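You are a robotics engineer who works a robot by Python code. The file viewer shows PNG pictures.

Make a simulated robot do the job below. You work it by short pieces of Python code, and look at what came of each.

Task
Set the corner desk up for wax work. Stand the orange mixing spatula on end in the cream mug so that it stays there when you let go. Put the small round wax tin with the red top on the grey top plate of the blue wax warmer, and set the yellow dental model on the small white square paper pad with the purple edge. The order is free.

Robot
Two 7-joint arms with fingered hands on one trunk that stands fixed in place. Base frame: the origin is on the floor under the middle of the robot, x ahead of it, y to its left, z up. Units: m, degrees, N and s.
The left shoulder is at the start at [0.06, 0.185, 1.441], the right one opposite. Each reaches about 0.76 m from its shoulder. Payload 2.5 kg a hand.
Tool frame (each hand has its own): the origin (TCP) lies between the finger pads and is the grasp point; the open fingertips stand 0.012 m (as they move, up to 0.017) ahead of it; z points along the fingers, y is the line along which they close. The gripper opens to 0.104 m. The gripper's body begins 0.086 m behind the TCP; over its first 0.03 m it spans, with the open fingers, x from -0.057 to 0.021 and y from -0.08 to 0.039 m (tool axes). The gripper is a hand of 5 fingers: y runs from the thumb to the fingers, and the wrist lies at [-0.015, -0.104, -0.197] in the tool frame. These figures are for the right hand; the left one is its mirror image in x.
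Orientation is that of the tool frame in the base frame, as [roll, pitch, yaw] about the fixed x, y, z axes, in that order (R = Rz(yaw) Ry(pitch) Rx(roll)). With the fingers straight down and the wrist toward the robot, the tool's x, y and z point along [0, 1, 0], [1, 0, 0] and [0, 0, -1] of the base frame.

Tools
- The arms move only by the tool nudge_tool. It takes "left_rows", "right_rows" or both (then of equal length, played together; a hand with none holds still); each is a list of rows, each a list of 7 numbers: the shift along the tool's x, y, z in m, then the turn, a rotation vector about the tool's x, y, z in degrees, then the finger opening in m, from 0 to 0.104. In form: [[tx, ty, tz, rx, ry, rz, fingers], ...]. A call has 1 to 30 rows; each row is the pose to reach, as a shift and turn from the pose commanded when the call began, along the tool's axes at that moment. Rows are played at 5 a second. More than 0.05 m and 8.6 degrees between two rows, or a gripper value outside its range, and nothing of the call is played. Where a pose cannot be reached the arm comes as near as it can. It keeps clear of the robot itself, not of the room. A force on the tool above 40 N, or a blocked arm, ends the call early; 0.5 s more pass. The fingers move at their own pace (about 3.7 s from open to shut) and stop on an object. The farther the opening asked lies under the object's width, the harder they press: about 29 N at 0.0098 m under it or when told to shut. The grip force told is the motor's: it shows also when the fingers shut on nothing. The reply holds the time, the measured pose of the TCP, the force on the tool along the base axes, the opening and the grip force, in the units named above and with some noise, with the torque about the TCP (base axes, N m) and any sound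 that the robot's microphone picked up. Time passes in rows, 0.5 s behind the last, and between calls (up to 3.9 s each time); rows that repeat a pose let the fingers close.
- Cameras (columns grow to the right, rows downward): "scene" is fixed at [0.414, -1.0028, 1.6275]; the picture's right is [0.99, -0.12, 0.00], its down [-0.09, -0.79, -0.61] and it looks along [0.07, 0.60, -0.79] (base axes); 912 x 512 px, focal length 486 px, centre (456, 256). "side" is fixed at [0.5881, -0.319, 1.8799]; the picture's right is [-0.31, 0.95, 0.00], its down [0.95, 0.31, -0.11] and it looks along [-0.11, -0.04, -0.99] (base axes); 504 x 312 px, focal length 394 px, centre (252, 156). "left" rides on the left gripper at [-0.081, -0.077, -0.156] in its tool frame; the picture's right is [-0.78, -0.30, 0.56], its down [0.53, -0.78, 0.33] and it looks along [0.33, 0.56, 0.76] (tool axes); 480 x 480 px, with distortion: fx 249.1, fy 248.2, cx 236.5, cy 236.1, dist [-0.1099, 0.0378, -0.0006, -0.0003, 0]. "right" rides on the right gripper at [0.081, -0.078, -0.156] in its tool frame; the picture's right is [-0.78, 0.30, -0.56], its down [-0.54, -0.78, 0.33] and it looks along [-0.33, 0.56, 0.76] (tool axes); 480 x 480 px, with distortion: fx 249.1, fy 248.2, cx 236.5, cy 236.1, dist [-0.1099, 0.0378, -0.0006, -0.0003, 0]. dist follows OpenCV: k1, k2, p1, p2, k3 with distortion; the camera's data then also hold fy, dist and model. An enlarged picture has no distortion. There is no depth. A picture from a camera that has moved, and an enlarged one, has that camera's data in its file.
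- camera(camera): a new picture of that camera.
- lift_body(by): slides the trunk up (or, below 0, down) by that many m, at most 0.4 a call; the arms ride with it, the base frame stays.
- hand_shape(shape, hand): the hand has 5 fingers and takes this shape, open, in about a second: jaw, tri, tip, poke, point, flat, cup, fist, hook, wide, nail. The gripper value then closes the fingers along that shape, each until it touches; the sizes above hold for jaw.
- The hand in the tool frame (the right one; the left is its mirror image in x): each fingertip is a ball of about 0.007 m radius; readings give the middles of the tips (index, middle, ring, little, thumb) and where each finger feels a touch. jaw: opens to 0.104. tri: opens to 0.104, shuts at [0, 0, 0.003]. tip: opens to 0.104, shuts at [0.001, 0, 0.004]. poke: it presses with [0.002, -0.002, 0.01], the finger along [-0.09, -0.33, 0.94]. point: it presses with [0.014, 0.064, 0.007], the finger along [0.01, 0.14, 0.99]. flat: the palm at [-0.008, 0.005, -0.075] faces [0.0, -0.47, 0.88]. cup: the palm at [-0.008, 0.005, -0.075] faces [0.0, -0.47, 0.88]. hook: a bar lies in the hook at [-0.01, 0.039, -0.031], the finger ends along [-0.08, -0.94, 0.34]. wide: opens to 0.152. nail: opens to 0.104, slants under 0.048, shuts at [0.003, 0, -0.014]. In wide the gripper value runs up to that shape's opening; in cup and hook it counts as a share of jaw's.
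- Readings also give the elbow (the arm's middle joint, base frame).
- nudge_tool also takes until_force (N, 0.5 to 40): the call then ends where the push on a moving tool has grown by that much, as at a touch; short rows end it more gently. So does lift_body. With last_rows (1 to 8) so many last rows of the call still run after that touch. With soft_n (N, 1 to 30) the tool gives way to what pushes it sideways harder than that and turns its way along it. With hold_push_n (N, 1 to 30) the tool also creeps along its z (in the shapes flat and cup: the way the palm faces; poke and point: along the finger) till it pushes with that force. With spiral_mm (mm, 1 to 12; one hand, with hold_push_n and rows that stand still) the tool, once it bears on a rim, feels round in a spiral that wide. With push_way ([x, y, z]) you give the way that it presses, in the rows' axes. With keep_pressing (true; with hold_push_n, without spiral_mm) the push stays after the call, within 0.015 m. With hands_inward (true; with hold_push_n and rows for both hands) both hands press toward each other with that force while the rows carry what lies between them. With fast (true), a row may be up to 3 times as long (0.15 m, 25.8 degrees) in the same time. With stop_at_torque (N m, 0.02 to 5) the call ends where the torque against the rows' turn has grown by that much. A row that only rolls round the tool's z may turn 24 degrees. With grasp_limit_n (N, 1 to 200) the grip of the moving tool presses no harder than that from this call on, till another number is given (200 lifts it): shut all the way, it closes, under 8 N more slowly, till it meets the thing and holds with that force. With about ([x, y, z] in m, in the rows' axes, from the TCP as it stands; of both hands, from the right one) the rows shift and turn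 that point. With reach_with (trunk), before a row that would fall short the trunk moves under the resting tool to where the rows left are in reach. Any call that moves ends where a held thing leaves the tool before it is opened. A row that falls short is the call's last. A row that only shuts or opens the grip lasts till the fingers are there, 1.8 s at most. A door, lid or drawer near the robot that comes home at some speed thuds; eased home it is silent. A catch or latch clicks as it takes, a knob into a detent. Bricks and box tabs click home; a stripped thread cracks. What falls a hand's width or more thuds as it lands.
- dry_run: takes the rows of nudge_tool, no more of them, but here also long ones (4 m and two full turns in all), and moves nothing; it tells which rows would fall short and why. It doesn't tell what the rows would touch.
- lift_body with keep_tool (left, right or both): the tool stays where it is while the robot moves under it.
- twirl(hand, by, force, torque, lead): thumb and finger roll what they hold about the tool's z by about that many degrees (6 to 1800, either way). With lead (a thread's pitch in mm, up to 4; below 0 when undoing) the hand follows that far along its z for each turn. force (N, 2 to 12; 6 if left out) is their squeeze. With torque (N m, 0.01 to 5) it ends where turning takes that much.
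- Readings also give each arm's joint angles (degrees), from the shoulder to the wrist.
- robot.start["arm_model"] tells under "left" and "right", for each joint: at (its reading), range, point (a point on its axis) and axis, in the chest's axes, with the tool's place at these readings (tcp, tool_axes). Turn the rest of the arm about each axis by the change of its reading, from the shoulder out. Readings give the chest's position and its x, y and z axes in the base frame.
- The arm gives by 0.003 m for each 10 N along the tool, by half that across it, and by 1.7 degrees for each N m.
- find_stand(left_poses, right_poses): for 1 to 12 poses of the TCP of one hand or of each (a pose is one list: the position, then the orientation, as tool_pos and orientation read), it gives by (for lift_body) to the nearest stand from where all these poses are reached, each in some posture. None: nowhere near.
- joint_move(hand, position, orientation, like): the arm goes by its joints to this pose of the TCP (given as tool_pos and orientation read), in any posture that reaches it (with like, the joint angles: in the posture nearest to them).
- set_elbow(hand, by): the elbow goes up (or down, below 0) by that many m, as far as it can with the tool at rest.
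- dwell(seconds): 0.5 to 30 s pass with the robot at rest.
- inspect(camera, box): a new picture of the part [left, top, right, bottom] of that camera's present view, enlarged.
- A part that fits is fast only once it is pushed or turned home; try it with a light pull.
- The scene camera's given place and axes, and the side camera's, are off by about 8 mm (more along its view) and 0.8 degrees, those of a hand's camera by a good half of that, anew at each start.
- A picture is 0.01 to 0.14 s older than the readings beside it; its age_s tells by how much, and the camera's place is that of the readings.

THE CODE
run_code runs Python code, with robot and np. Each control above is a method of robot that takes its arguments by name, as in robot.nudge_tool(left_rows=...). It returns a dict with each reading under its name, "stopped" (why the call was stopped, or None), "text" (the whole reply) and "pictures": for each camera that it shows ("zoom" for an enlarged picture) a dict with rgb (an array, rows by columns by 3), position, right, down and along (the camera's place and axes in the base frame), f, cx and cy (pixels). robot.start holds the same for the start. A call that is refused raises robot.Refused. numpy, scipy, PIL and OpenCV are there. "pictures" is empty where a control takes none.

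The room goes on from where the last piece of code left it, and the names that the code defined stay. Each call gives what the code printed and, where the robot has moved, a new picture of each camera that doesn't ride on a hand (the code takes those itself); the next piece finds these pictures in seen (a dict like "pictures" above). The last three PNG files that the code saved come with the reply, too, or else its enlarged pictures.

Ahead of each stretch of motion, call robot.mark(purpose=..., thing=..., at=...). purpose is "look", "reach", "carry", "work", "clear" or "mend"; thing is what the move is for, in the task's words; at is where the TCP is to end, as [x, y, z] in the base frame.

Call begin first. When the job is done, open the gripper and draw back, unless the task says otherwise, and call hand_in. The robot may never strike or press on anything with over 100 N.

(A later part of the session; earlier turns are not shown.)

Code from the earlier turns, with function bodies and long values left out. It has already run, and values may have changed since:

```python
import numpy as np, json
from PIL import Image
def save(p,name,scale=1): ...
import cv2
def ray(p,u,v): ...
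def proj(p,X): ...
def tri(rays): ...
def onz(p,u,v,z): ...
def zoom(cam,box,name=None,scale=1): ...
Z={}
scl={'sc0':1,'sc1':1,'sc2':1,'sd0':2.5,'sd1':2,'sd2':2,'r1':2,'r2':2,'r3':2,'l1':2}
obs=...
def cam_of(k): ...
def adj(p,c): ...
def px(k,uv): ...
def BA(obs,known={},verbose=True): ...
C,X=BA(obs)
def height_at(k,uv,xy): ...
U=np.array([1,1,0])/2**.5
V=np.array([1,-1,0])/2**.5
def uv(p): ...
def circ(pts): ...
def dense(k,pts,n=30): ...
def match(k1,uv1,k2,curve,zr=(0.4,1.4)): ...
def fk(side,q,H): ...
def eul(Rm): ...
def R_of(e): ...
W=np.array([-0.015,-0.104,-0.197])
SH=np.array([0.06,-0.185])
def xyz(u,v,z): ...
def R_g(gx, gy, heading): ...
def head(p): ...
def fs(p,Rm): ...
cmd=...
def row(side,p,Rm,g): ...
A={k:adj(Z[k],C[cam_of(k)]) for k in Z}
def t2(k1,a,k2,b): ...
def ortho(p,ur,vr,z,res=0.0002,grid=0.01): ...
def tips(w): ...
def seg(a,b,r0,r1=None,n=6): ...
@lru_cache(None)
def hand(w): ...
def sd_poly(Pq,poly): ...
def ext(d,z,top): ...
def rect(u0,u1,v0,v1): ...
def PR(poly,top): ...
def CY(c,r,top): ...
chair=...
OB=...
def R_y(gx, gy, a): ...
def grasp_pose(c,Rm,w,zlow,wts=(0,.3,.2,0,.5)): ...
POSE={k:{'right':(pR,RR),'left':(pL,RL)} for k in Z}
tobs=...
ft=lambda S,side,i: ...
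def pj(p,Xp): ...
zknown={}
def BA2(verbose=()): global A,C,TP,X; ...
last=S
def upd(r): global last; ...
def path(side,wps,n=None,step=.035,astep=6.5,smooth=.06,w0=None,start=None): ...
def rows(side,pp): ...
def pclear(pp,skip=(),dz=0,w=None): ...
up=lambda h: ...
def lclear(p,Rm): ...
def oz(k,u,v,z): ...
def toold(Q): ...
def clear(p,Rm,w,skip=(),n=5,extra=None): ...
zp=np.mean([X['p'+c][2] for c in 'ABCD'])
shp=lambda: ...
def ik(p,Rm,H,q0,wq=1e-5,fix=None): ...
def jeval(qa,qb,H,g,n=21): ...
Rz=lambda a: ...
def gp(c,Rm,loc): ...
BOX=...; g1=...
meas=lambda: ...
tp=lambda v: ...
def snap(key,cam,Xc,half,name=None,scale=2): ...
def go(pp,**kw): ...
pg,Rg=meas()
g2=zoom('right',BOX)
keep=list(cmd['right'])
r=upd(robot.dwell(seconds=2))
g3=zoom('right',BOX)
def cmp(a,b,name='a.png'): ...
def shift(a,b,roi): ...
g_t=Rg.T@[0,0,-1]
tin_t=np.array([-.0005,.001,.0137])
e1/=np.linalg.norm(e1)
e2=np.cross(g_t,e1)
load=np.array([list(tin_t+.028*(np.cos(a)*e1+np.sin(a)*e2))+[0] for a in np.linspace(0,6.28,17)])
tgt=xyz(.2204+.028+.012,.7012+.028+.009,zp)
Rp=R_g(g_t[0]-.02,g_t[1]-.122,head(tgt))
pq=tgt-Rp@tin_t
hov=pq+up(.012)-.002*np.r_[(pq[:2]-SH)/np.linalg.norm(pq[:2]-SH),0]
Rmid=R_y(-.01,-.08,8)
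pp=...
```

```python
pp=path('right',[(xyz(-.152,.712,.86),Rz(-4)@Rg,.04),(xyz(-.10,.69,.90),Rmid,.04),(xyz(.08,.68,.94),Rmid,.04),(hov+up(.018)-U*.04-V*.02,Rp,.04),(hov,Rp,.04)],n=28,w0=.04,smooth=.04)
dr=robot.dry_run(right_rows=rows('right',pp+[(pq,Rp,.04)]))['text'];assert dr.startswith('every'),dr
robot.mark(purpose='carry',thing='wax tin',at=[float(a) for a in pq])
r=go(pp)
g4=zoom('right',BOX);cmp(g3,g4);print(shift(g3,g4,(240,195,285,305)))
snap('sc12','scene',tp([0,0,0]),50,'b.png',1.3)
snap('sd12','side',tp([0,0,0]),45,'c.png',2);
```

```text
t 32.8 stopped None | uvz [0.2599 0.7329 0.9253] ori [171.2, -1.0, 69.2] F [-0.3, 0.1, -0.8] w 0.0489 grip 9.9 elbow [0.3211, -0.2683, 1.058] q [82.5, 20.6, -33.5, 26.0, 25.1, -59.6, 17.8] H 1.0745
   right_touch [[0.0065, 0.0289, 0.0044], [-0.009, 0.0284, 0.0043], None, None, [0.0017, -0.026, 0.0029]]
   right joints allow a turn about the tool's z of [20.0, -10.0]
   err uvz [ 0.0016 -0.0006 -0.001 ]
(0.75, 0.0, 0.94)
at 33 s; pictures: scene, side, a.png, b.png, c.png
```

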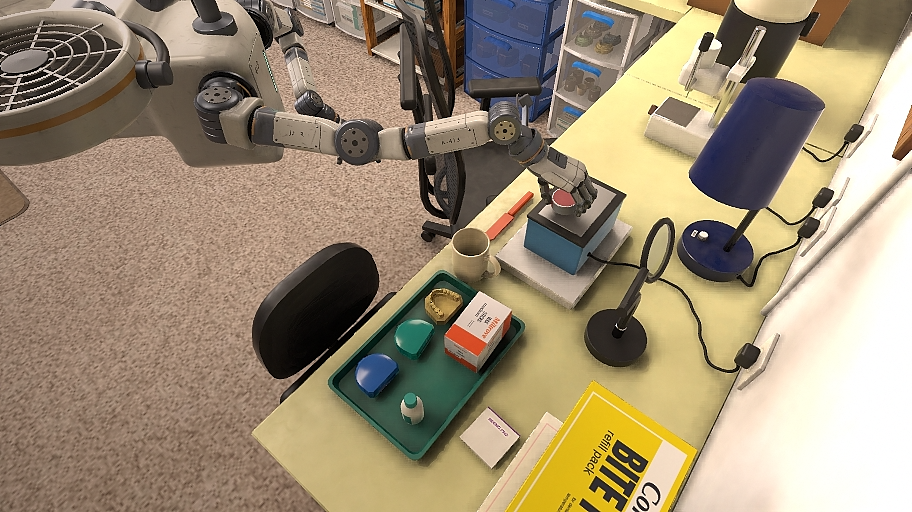

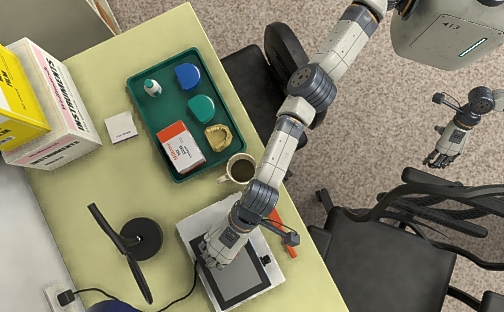

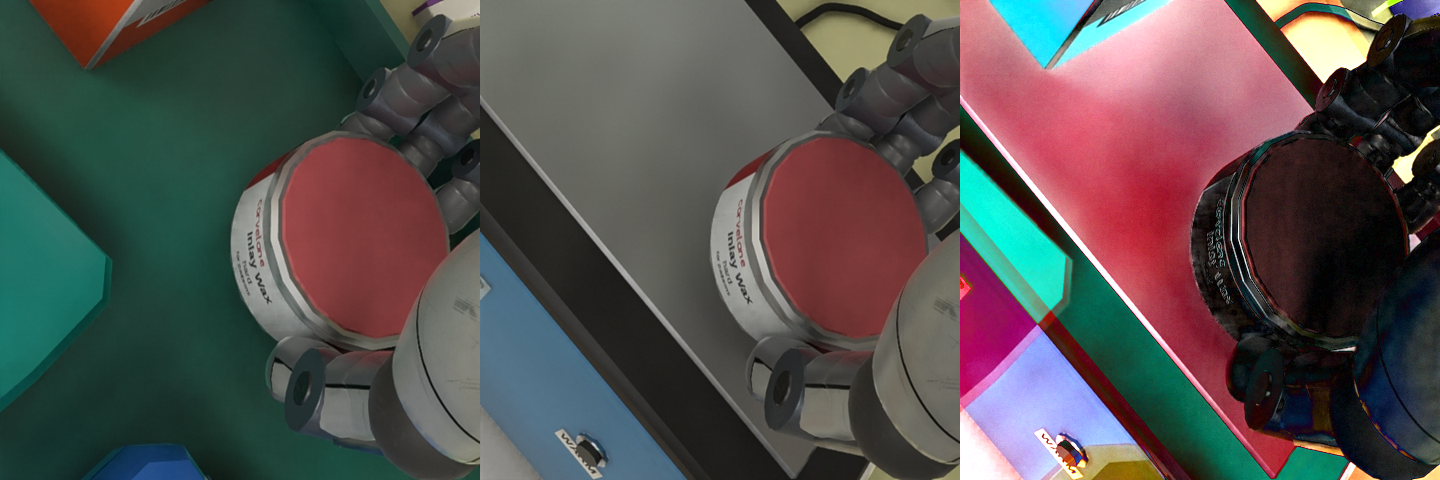

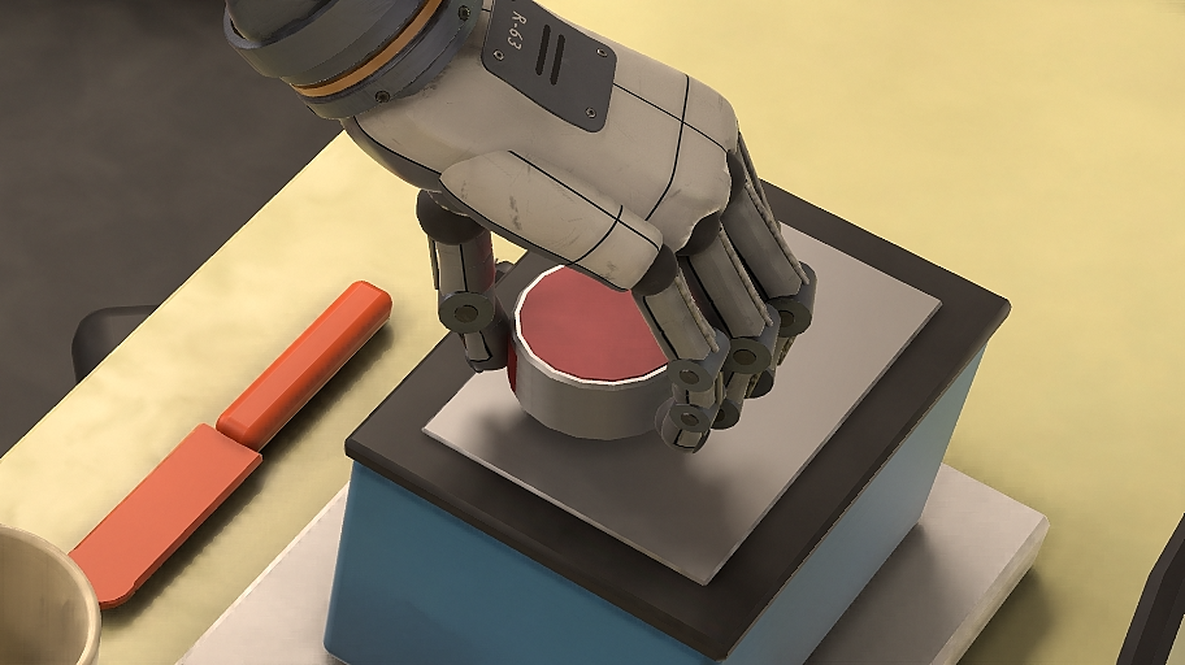

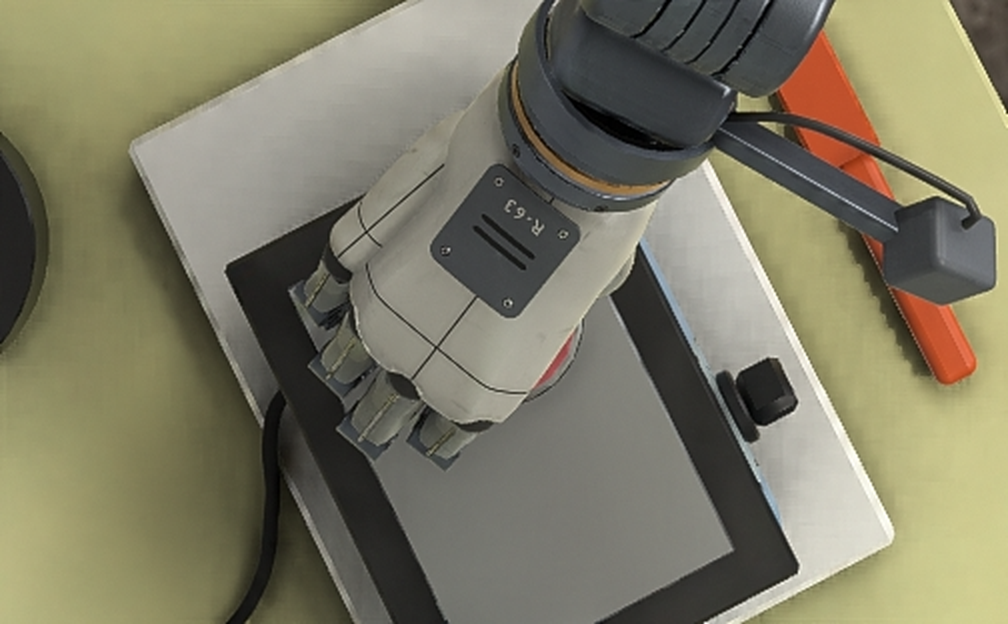

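```python
for n,a,b in [('s_wl',(498,54),(499,181)),('s_wi',None,(563,234)),('s_fl',(591,112),(445,251)),('s_fi',(602,52),(508,303))]:
    if a: tobs[n][('sc12','right')]=a
    tobs[n][('sd12','right')]=b
snap('r9','right',xyz(.31,.655,.82),85,'c.png',2)
pq2=pq+V*.001-U*.001
r=go([(pq2+up(.006),Rp,.04),(pq2+up(.002),Rp,.04),(pq2,Rp,.04),(pq2-up(.0015),Rp,.04),(pq2-up(.003),Rp,.04),(pq2-up(.0045),Rp,.04)],until_force=2.5)
g5=zoom('right',BOX);print(shift(g4,g5,(240,195,285,305)))
snap('sc13','scene',tp([0,0,0]),36,'b.png',1.3);
```

```text
t 34.4 stopped stopped in row 5 (right hand): the force on the tool changed by as much as was asked; the commanded pose now lies on the row's line, as far along as the tool got | uvz [0.2589 0.7362 0.9162] ori [171.2, -1.0, 69.2] F [-0.8, 0.1, 1.0] w 0.0485 grip 10.3 elbow [0.3184, -0.2672, 1.0573] q [82.5, 19.9, -33.4, 23.3, 25.1, -57.4, 17.2] H 1.0745
   right_touch [[0.0062, 0.0287, 0.0039], [-0.0085, 0.0272, 0.0037], None, None, [0.0011, -0.0267, 0.0042]]
   right joints allow a turn about the tool's z of [10.0, -10.0]
   stopped in row 5 (right hand) the force on the tool changed by as much as was asked; the commanded pose now lies on the row's line, as far along as the tool got
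(0.25, -0.25, 0.98)
at 34 s; pictures: scene, side, c.png, b.png
```

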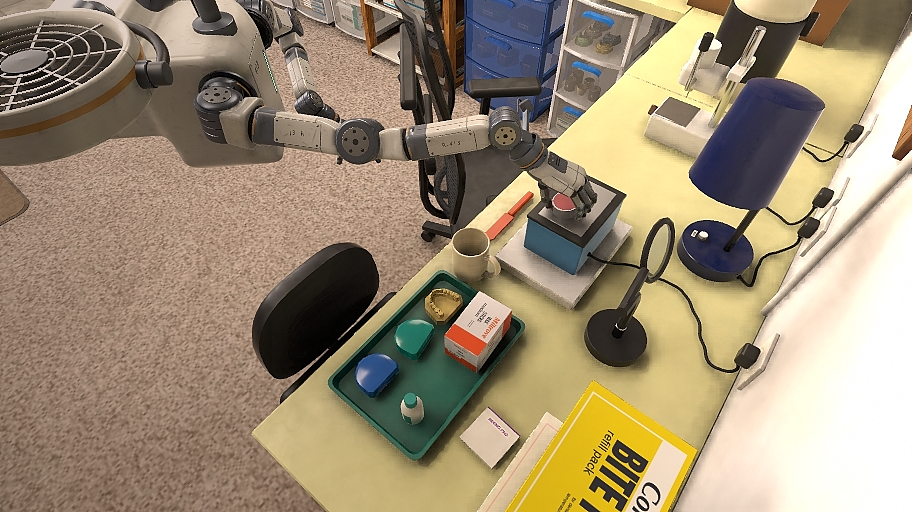

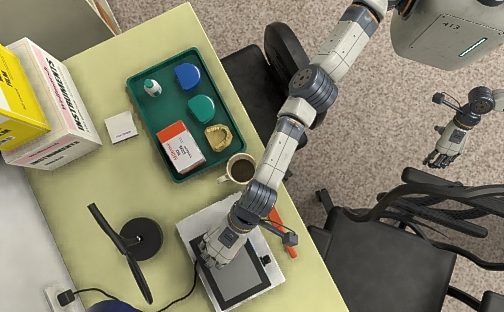

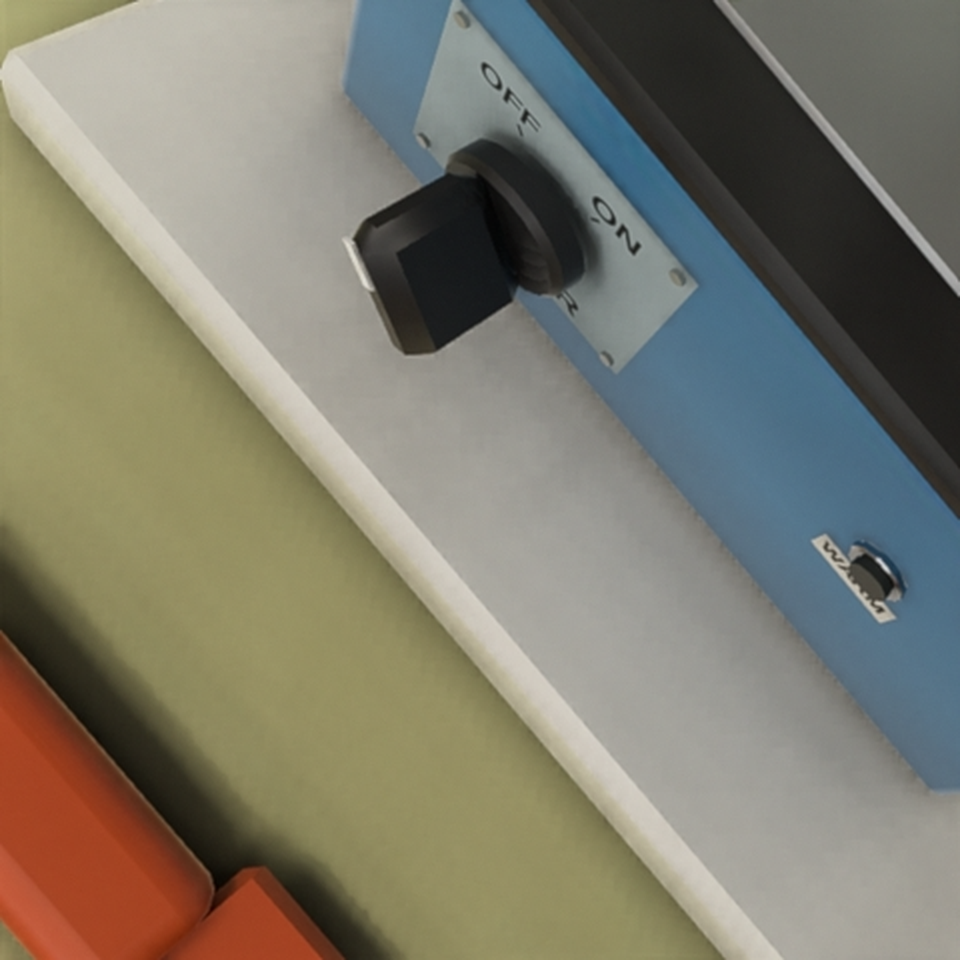

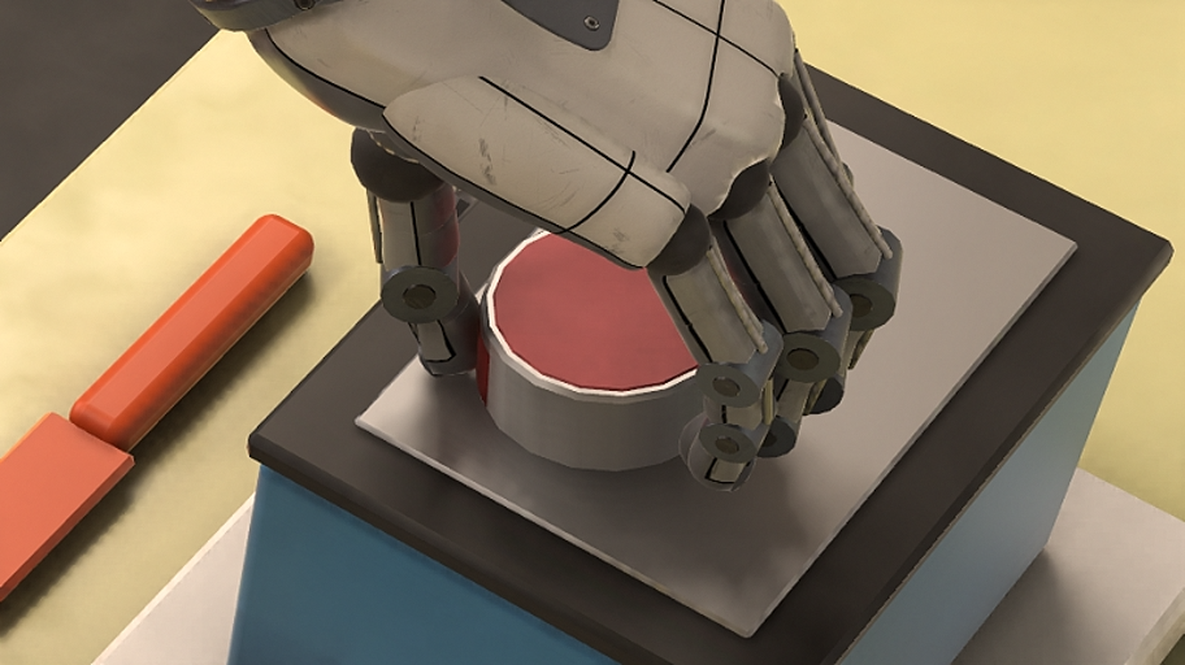

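```python
p0,R0=cmd['right']
robot.mark(purpose='clear',thing='wax tin',at=[float(a) for a in p0+up(.04)])
r=go([(p0,R0,.058),(p0+up(.001),R0,.063),(p0+up(.003),R0,.069)])
snap('sc13','scene',tp([0,0,0]),36,'a.png',1.3)
Z['r10']=zoom('right',[0,220,200,420],'b.png',2);scl['r10']=2;A['r10']=adj(Z['r10'],C['right']);POSE['r10']={'right':meas()}
snap('sc14','scene',xyz(.31,.6,.77),26,'c.png',1.5);
```

```text
t 36.1 stopped None | uvz [0.2585 0.7351 0.9196] ori [171.2, -1.0, 69.2] F [-0.1, 0.0, -0.2] w 0.0709 grip 0.1 elbow [0.3181, -0.2687, 1.0555] q [82.3, 20.2, -33.4, 24.4, 25.1, -58.1, 17.5] H 1.0745
   right joints allow a turn about the tool's z of [10.0, -10.0]
   err uvz [-0.0004 -0.0011  0.0004]
at 36 s; pictures: scene, side, a.png, b.png, c.png
```

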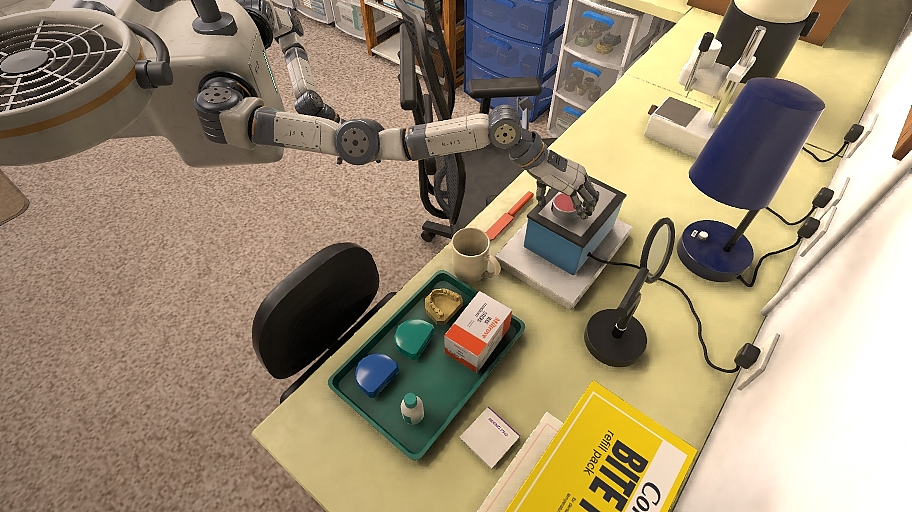

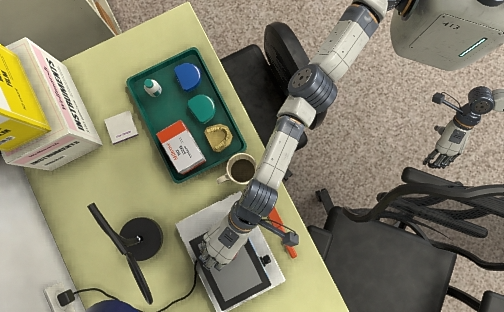

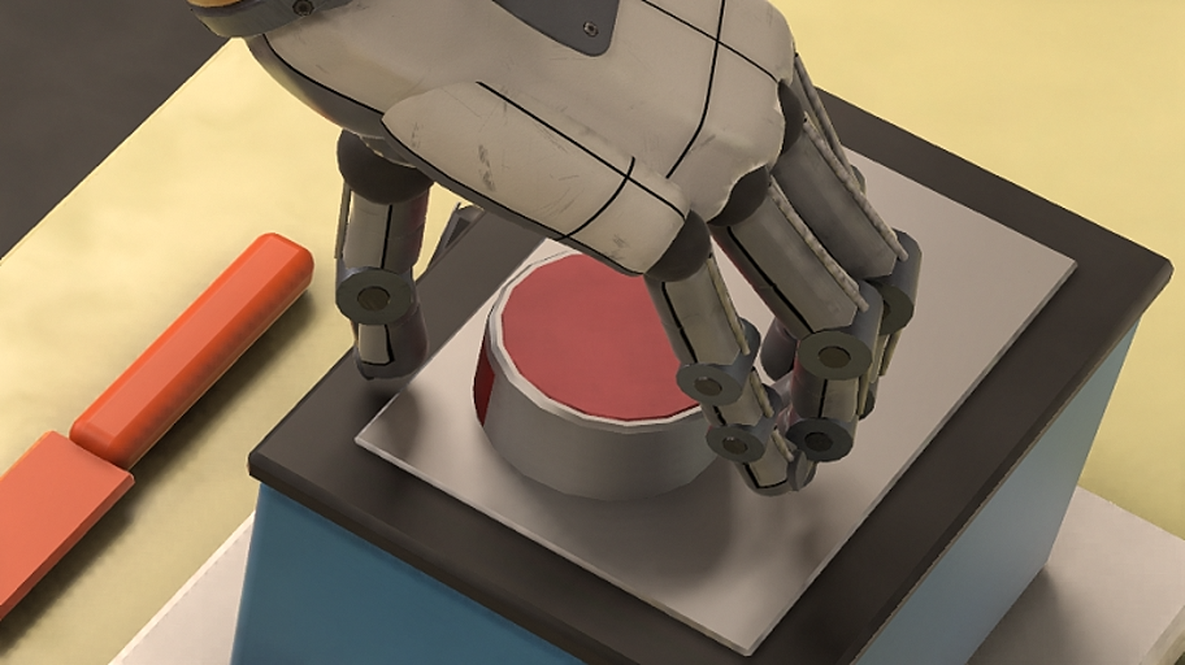

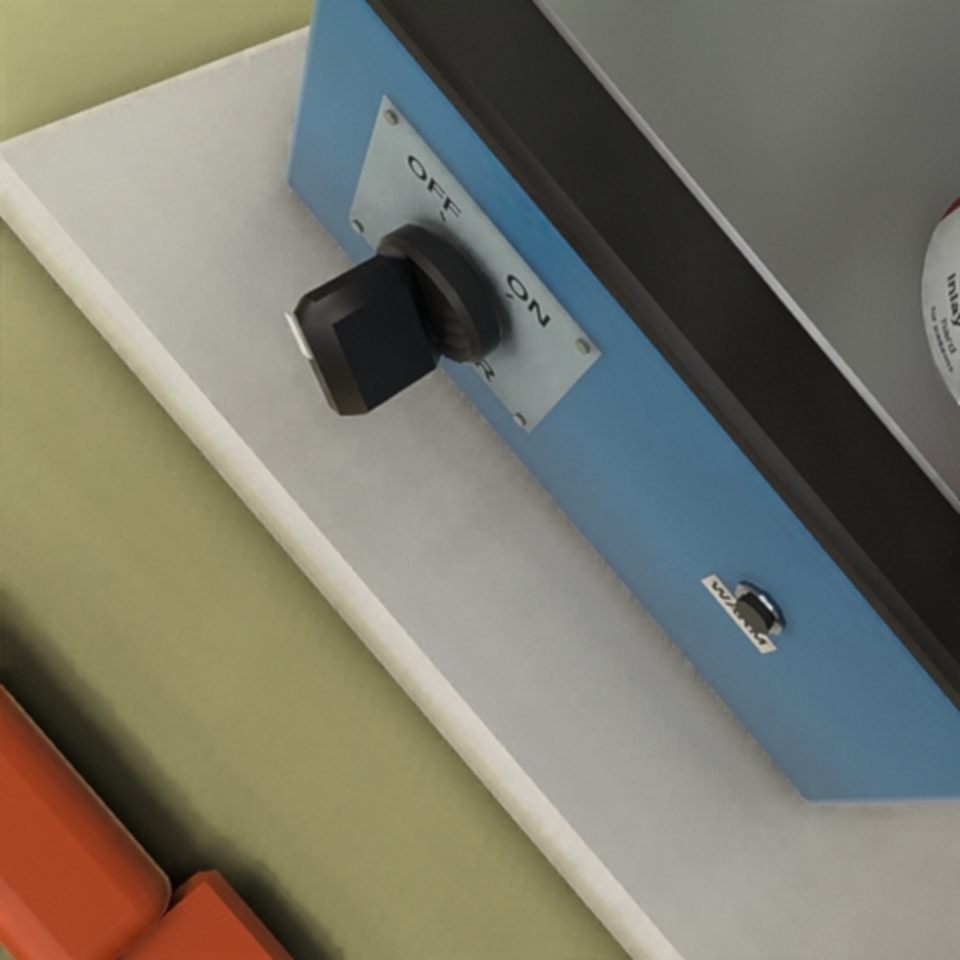

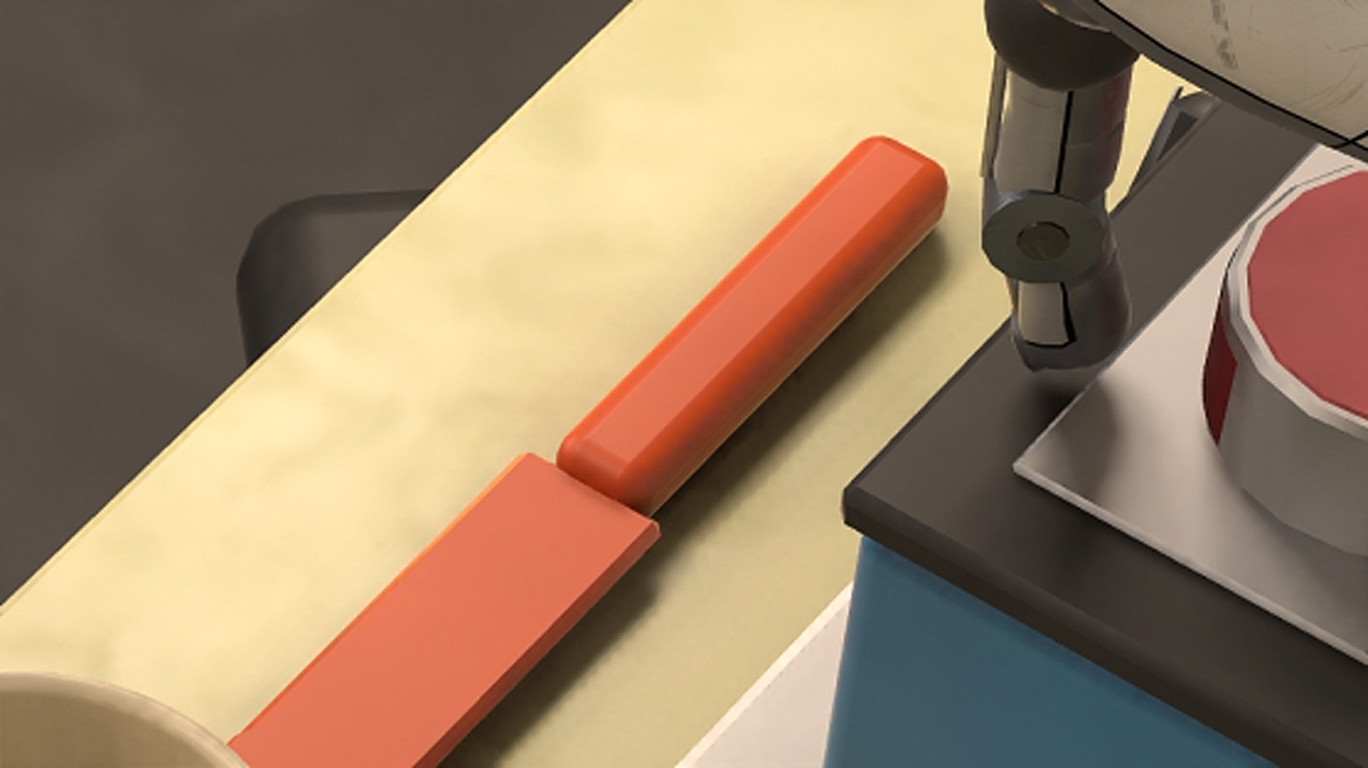

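```python
obs['pB']['sc14']=(1014,466);obs['pC']['sc13']=(748,653);obs['pD']['sc13']=(1076,261);obs['pA']['sd12']=(733,549)
obs['bl1']['sc14']=(659,530);obs['bl2']['sc14']=(521,454);obs['bl1']['r10']=(215,872);obs['bl1']['r9']=(264,868)
zknown['Hb']=(.7685,.0005)
BA2(['pA','pB','bl1','bl2','sh','st','mug','Hb','m1','m4','pad1','pad3'])
def line_vz(k,pts):
    # plane through the camera and a picture line that runs along u -> line in the (v,z) plane at u=0.32
    o,d1=ray(A[k],*px(k,pts[0]));_,d2=ray(A[k],*px(k,pts[1]));n=np.cross(d1,d2);n=uv(n);return np.array([n[1],n[2]]),n@uv(o)-n[0]*.31
def inter(*L):
    L=[line_vz(*l) for l in L];return np.linalg.lstsq(np.array([l[0]/np.linalg.norm(l[0]) for l in L]),np.array([l[1]/np.linalg.norm(l[0]) for l in L]),rcond=None)[0]
print('top far edge',inter(('sc14',[(925,163),(623,455)]),('r9',[(0,745),(178,945)])),inter(('sc14',[(925,163),(623,455)]),('l2',[(75,468),(405,462)])))
print('top near edge',inter(('sc14',[(872,141),(573,433)]),('l2',[(65,502),(390,499)])))
print('desk edge',inter(('sc14',[(637,0),(0,612)]),('l2',[(0,712),(959,768)])))
Image.fromarray(np.vstack([ortho(A[k],(.17,.40),(.575,.625),.776,res=.0002,grid=.01) for k in ('sc14','l2','r9','sd2')])).save('a.png')
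```

```text
rms 0.8463539950051706
scene [-0.0002 -0.0134 -0.0002] [ 0.0027 -0.5183 -0.1405]
side [0.0044 0.0009 0.0116] [ 0.2997 -0.0815 -0.141 ]
right [ 0.001  -0.0043  0.0003] [-0.2133  0.2289 -0.1187]
left [-0.      0.0007  0.0089] [-0.4078  0.2213  0.0626]
pA [0.3684 0.7009 0.8976] [('sc2', [0.2, -0.1]), ('sd2', [0.2, 0.2]), ('r1', [0.1, 0.3]), ('l1', [-0.2, -0.6]), ('sd12', [0.4, -0.3])]
pB [0.2196 0.7008 0.8978] [('sc2', [0.0, 0.3]), ('sd2', [-0.8, 0.1]), ('r1', [0.3, 1.5]), ('l1', [0.0, 0.6]), ('sc14', [0.1, -0.4])]
bl1 [0.2794 0.6134 0.772 ] [('l2', [0.8, -0.6]), ('sc5', [-0.6, 2.0]), ('r1', [0.1, 1.0]), ('sc14', [-0.2, -0.7]), ('r10', [0.6, 0.2]), ('r9', [-2.5, -1.8])]
bl2 [0.2787 0.5869 0.7725] [('l2', [0.8, 0.6]), ('sc5', [-1.1, 0.4]), ('r1', [0.1, -0.7]), ('sc14', [0.7, -0.3])]
sh [0.3731 0.6    0.7743] [('sc2', [0.4, 0.1]), ('sd2', [0.7, -0.7]), ('r1', [-0.0, 0.1]), ('l1', [-0.1, -0.2])]
st [0.184  0.5984 0.777 ] [('sd2', [-0.0, -0.9]), ('r1', [1.1, -0.2]), ('l1', [-0.3, 0.7])]
mug [0.1001 0.6197 0.8577] [('sc2', [-0.3, 0.6]), ('sd2', [0.3, -0.3]), ('r1', [-0.6, -0.3]), ('r2', [0.7, -0.4])]
Hb [-0.0932  0.7083  0.7687] [('r4', [-0.1, -0.4]), ('sc4', [-0.2, 0.3])]
m1 [-0.0458  0.6675  0.7843] [('sd3', [-0.2, 0.1]), ('sc3', [-0.6, 0.3]), ('r4', [-0.1, -0.8])]
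m4 [-0.0297  0.602   0.7842] [('sd3', [-0.3, -0.2]), ('sc3', [-0.4, 0.2]), ('r4', [-0.1, -0.8])]
pad1 [-0.1268  0.8374  0.7735] [('sc1', [-0.2, -0.9]), ('r5', [0.7, -0.1]), ('sd9', [0.1, -1.2]), ('r6', [-1.9, -0.4]), ('sc4', [-0.0, 0.2])]
pad3 [-0.2081  0.9044  0.7739] [('sc1', [0.0, 1.7]), ('r5', [-0.9, 0.6]), ('sd9', [0.1, -0.0]), ('r6', [-0.1, 0.1])]
s_wl [-0.0256 -0.0243 -0.1329] [('sd5', [-0.7, -0.0]), ('sc7', [0.2, 1.2]), ('sd6', [-0.2, 0.8]), ('sc8', [-0.1, -0.0]), ('sd8', [0.0, -0.4]), ('sc9', [0.0, -0.6]), ('sd9', [0.6, 0.1]), ('sc12', [0.3, -0.6]), ('sd12', [1.0, 0.3])]
s_wi [-0.0012 -0.0243 -0.1333] [('sd5', [-0.6, -0.1]), ('sc7', [0.7, 1.0]), ('sd6', [0.1, 0.3]), ('sc8', [-0.2, -0.2]), ('sd8', [-0.2, -0.6]), ('sc9', [0.3, -0.8]), ('sd9', [0.5, 0.4]), ('sd12', [1.1, 0.3])]
s_fl [-0.0257  0.0004 -0.1145] [('sd5', [-0.7, -0.1]), ('sc7', [0.0, 1.6]), ('sd6', [-0.3, 1.4]), ('sc8', [-0.1, -0.0]), ('sd8', [-0.1, -0.3]), ('sc9', [0.1, -0.6]), ('sd9', [0.5, 0.1]), ('sc12', [0.2, -0.8]), ('sd12', [0.9, 0.1])]
s_fi [-0.0013  0.0003 -0.1146] [('sd5', [-0.7, -0.2]), ('sc7', [0.1, 1.4]), ('sd6', [-0.0, 0.7]), ('sc7', [1.1, 0.2]), ('sc8', [-0.2, -0.2]), ('sd8', [0.1, -0.2]), ('sc9', [0.0, -0.7]), ('sd9', [0.6, 0.1]), ('sc12', [0.1, -0.8]), ('sd12', [1.0, 0.1])]
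[('r2', [0.5, 0.6]), ('r3', [1.2, -1.4]), ('l3', [-0.7, -0.6]), ('l3', [-1.7, -0.7]), ('sc7', [-0.1, -0.8]), ('sc7', [1.1, 0.1]), ('sd5', [0.6, -2.1]), ('sd6', [0.9, -1.4]), ('sd5', [0.4, -1.2]), ('sd8', [-0.0, -0.4]), ('sd9', [0.5, -0.0]), ('sd9', [2.5, -0.9]), ('r6', [0.3, -0.1]), ('r6', [-0.1, -0.0]), ('r6', [-0.7, 0.9])]
top far edge [0.6014 0.7748] [0.6038 0.7798]
top near edge [0.5941 0.7787]
desk edge [0.5373 0.7642]
at 36 s; pictures: a.png
```

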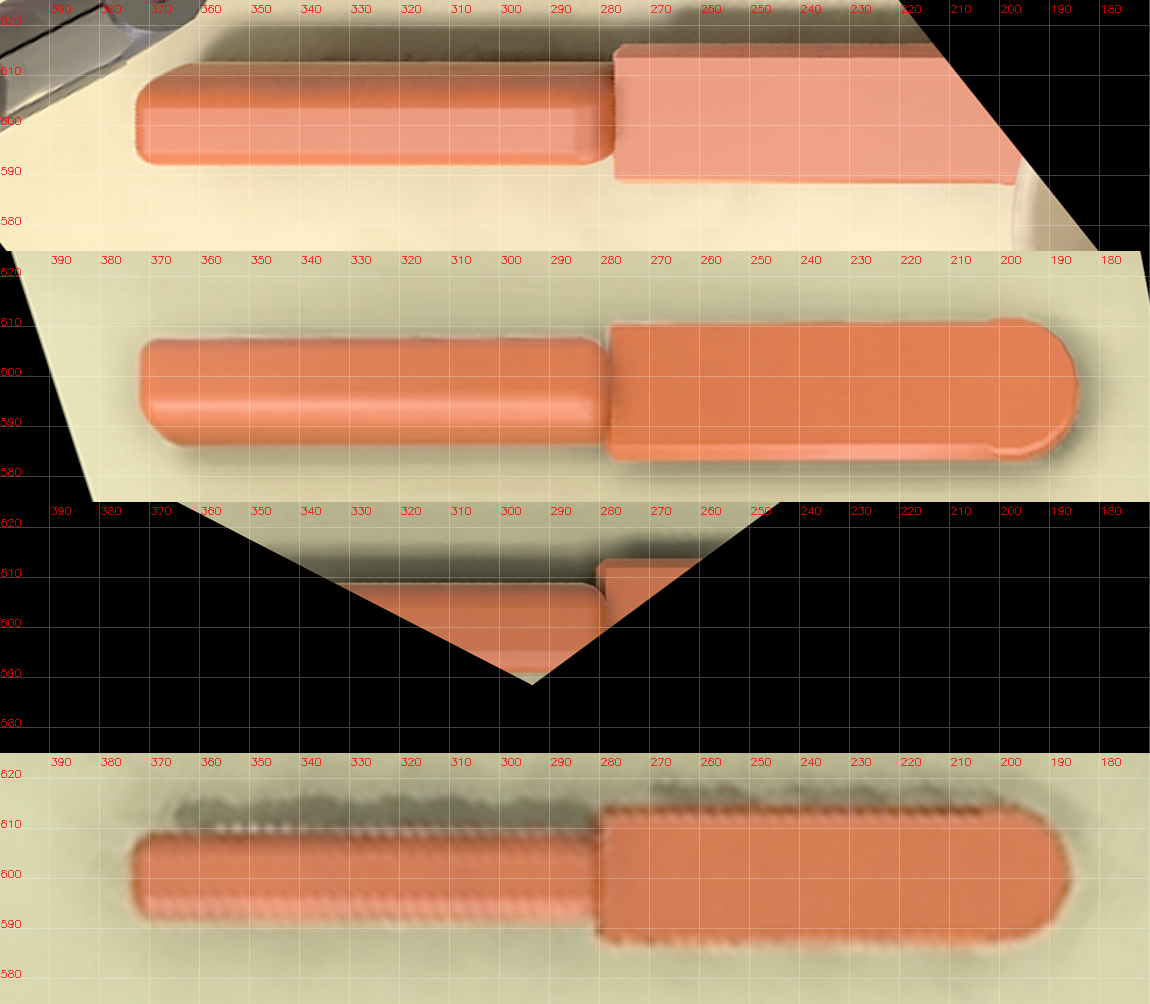

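```python
print('knob mark',uv(t2('r10',(297,335),'l2',(160,113))[0]),t2('r10',(297,335),'l2',(160,113))[1])
print('knob low end',uv(t2('r10',(345,412),'l2',(226,152))[0]),t2('r10',(345,412),'l2',(226,152))[1])
print([uv(oz('sd12',*q,.84)) for q in [(777,360),(798,400)]])
def overlay(k,name,p=None,Rm=None,w=None,pts=None):
    im=cv2.resize(Z[k]['rgb'].astype(np.uint8),None,fx=scl[k],fy=scl[k],interpolation=cv2.INTER_CUBIC)
    if w is not None:
        for h in hand(round(w,3))[0]:
            c,z=pj(A[k],p+Rm@h[:3]);cv2.circle(im,tuple(int(v) for v in c*scl[k]),int(h[3]*A[k]['f']/z*scl[k]),(0,255,0),1)
    for q in (pts if pts is not None else []):
        c,z=pj(A[k],q);cv2.circle(im,tuple(int(v) for v in c*scl[k]),2,(0,0,255),-1)
    Image.fromarray(im).save(name)
overlay('sc13','a.png',*meas(),.069);overlay('sd9','b.png',*POSE['sd9']['right'],.0695)
for w in (.069,.034,.03,.015):
    Hs,lab=hand(w);i=(Hs[:,1]+Hs[:,3]).argmax();print(w,lab[i],Hs[i])
```

```text
knob mark [0.3395 0.6591 0.8464] [0.000614732493572987, 0.0006147324935729487]
knob low end [0.3278 0.6605 0.829 ] [9.604114078018896e-05, 9.604114078008117e-05]
[array([0.3262, 0.6599, 0.84  ]), array([0.3425, 0.6596, 0.84  ])]
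0.069 m0 [-0.011   0.0586 -0.0403  0.009 ]
0.034 m0 [-0.011   0.0488 -0.0366  0.009 ]
0.03 m0 [-0.011   0.0474 -0.0363  0.009 ]
0.015 m0 [-0.011   0.0418 -0.0353  0.009 ]
at 36 s; pictures: a.png, b.png
```

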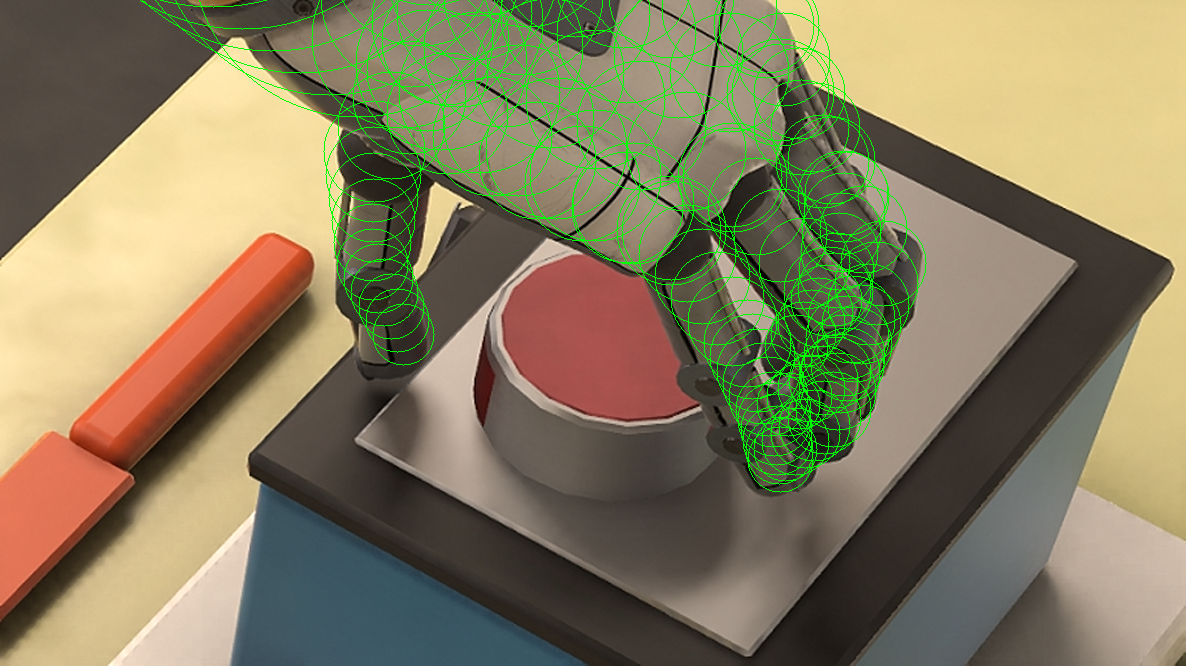

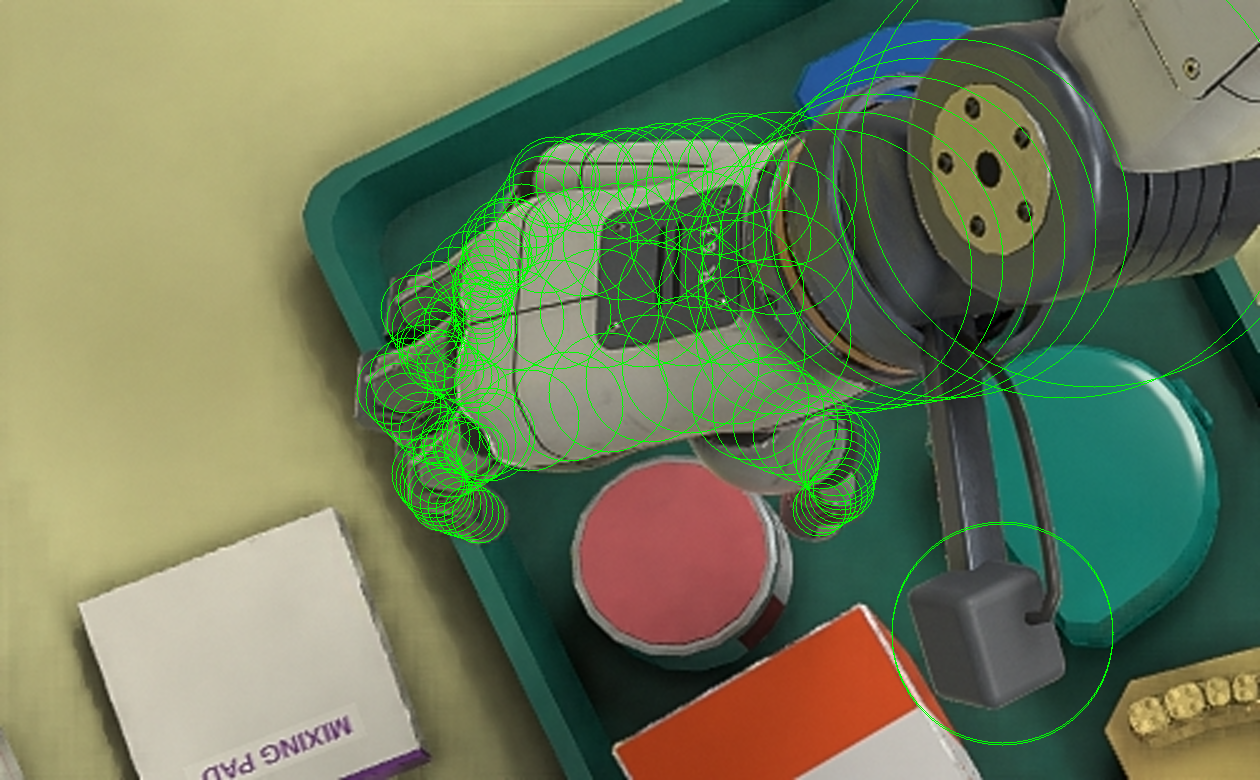

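```python
def BX(c,h):
    c=toold(np.array([c]))[0]
    def f(Q):
        d=np.abs(Q-c)-h;return np.linalg.norm(np.maximum(d,0),axis=1)+np.minimum(d.max(1),0)
    return f
OB['knob']=BX([.334,.675,.838],np.array([.011,.016,.014]))
tinp=cmd['right'][0]+cmd['right'][1]@tin_t;print(uv(tinp))
tt=toold(np.array([[*uv(tinp)[:2],zp+.022]]))[0];OB['tin']=CY(tt[:2],.0283,tt[2])
ZD=.7645
Rs=R_y(-.07,-.07,0);ps=xyz(.342,.5995,0);ps[2]=ZD+.0085-(tips(.03)@Rs.T)[:,2].min()
print(uv(ps),np.round(((ps+tips(.018)@Rs.T)[:,2]-ZD)*1000,1),np.linalg.norm(ps+Rs@W-shp()),clear(ps,Rs,.032))
p0,R0=cmd['right']
pre=ps+up(.03)-V*.004
pp=path('right',[(p0+up(.036)-np.array([.003,0,0]),R0,.069),(xyz(.29,.665,.96),Rz(-8)@R0,.055),(xyz(.33,.59,.925),Rs,.034),(xyz(.34,.583,.85),Rs,.032),(pre,Rs,.032)],n=17,w0=.069,smooth=.035)
pp2=path('right',[(ps+up(.015),Rs,.032),(ps,Rs,.032)],n=5,start=(pre,Rs),w0=.032)
print(pclear(pp+pp2));print(pclear(pp,w=.05))
print([float(round(np.linalg.norm(p+Rm@W-shp()),3)) for p,Rm,_ in pp])
print(robot.dry_run(right_rows=rows('right',pp+pp2))['text'])
# forearm and upper arm against the mesh chair, for a straight arm
for p,Rm,_ in (pp[10],pp[13],pp2[-1]):
    ln=np.linspace(shp(),p+Rm@W,30);print(np.linalg.norm(ln[:,None]-chair[None],axis=2).min())
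```

```text
[0.2599 0.7391 0.9058]
[0.342  0.5995 0.7773] [10.5  9.2 12.1 23.   8.8] 0.5183132356511778 [(1.4, 'desk', 't2'), (6.3, 'slab', 'm1'), (7.3, 'knob', 'm0'), (31.0, 'warmer', 'm0'), (57.7, 'chair', 'wrist')]
[(1.4, 'desk', 't2', 21), (5.2, 'knob', 'm0', 19), (5.7, 'tin', 'i2', 0), (6.3, 'slab', 'm1', 21), (9.7, 'warmer', 't2', 0), (55.9, 'chair', 'wrist', 13)]
[(-1.6, 'tin', 'm2', 0), (3.6, 'knob', 'm0', 16), (11.0, 'warmer', 't2', 0), (21.3, 'slab', 'm2', 16), (31.0, 'desk', 't2', 16), (55.9, 'chair', 'wrist', 13)]
[0.528, 0.527, 0.526, 0.519, 0.508, 0.499, 0.493, 0.491, 0.491, 0.492, 0.493, 0.494, 0.497, 0.502, 0.506, 0.509, 0.51]
every row is in reach
right fingertips at the last pose, as now bent (base frame): [[0.701, -0.206, 0.776], [0.688, -0.218, 0.775], [0.677, -0.23, 0.777], [0.664, -0.24, 0.789], [0.636, -0.15, 0.771]]
0.12287441022267971
0.10300289523534631
0.10800634542347924
at 36 s; pictures: scene, side
```

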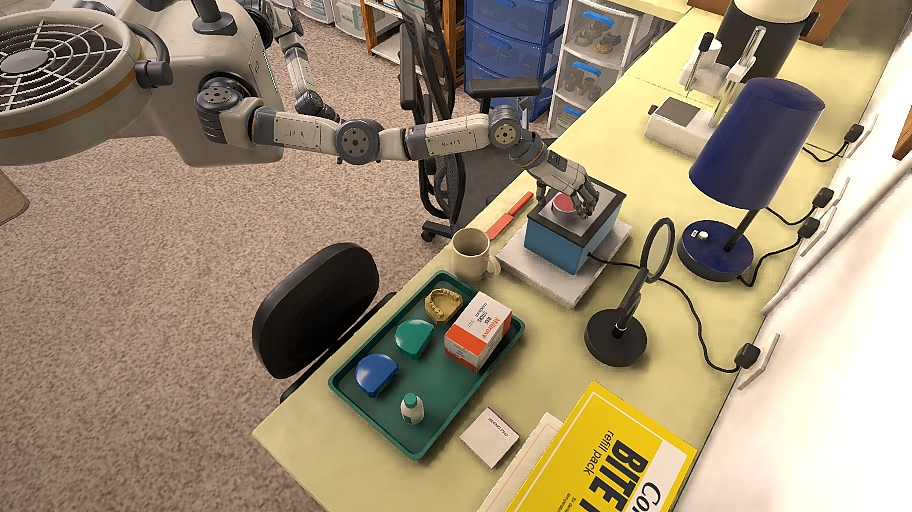

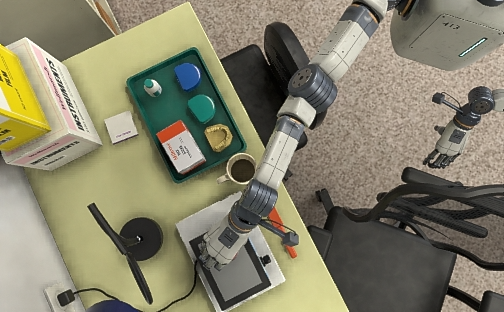

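```python
pre=ps+up(.024)-V*.009
r=go(path('right',[(p0+up(.036)-np.array([.004,0,0]),R0,.069)],n=3,w0=.069))
pp=path('right',[(xyz(.29,.665,.96),Rz(-8)@R0,.05),(xyz(.33,.59,.925),Rs,.032),(xyz(.34,.58,.85),Rs,.032),(pre,Rs,.032)],n=14,w0=.069,smooth=.04)
print(pclear(pp))
robot.mark(purpose='reach',thing='orange mixing spatula',at=[float(a) for a in ps])
r=go(pp)
snap('r11','right',xyz(.32,.6,.78),85,'a.png',2)
snap('sc15','scene',tp([0,0,-.04]),40,'b.png',1.3)
print(r['right_fingertips'])
Image.fromarray(ortho(A['r11'],(.25,.40),(.575,.625),.776,res=.00015,grid=.01)).save('c.png')
```

```text
t 37.2 stopped None | uvz [0.2558 0.7324 0.9548] ori [171.1, -1.0, 69.2] F [-0.5, -0.1, 0.1] w 0.0702 grip 0.1 elbow [0.3187, -0.2721, 1.0721] q [85.5, 20.8, -32.9, 26.4, 25.0, -62.9, 16.8] H 1.0745
   right joints allow a turn about the tool's z of [20.0, -10.0]
   err uvz [-0.0002 -0.0009 -0.0004]
[(14.2, 'knob', 'm0', 13), (25.3, 'slab', 'm1', 13), (25.4, 'desk', 't2', 13), (29.1, 'tin', 't2', 0), (39.9, 'warmer', 'm0', 13), (51.7, 'chair', 'wrist', 10)]
t 40.4 stopped None | uvz [0.3434 0.5919 0.802 ] ori [175.6, -4.1, 44.9] F [1.0, 0.5, 0.3] w 0.0313 grip 0.1 elbow [0.3105, -0.1941, 0.9722] q [65.3, 5.5, -42.8, 41.4, 3.5, -77.3, 71.0] H 1.0739
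   right joints allow a turn about the tool's z of [10.0, -80.0]
   err uvz [0.0014 0.0014 0.0007]
[[0.0061, 0.0242, 0.0043], [-0.0113, 0.0234, 0.0045], [-0.0268, 0.024, 0.0009], [-0.0418, 0.0259, -0.0124], [0.0004, -0.0243, 0.0022]]
at 40 s; pictures: scene, side, a.png, b.png, c.png
```

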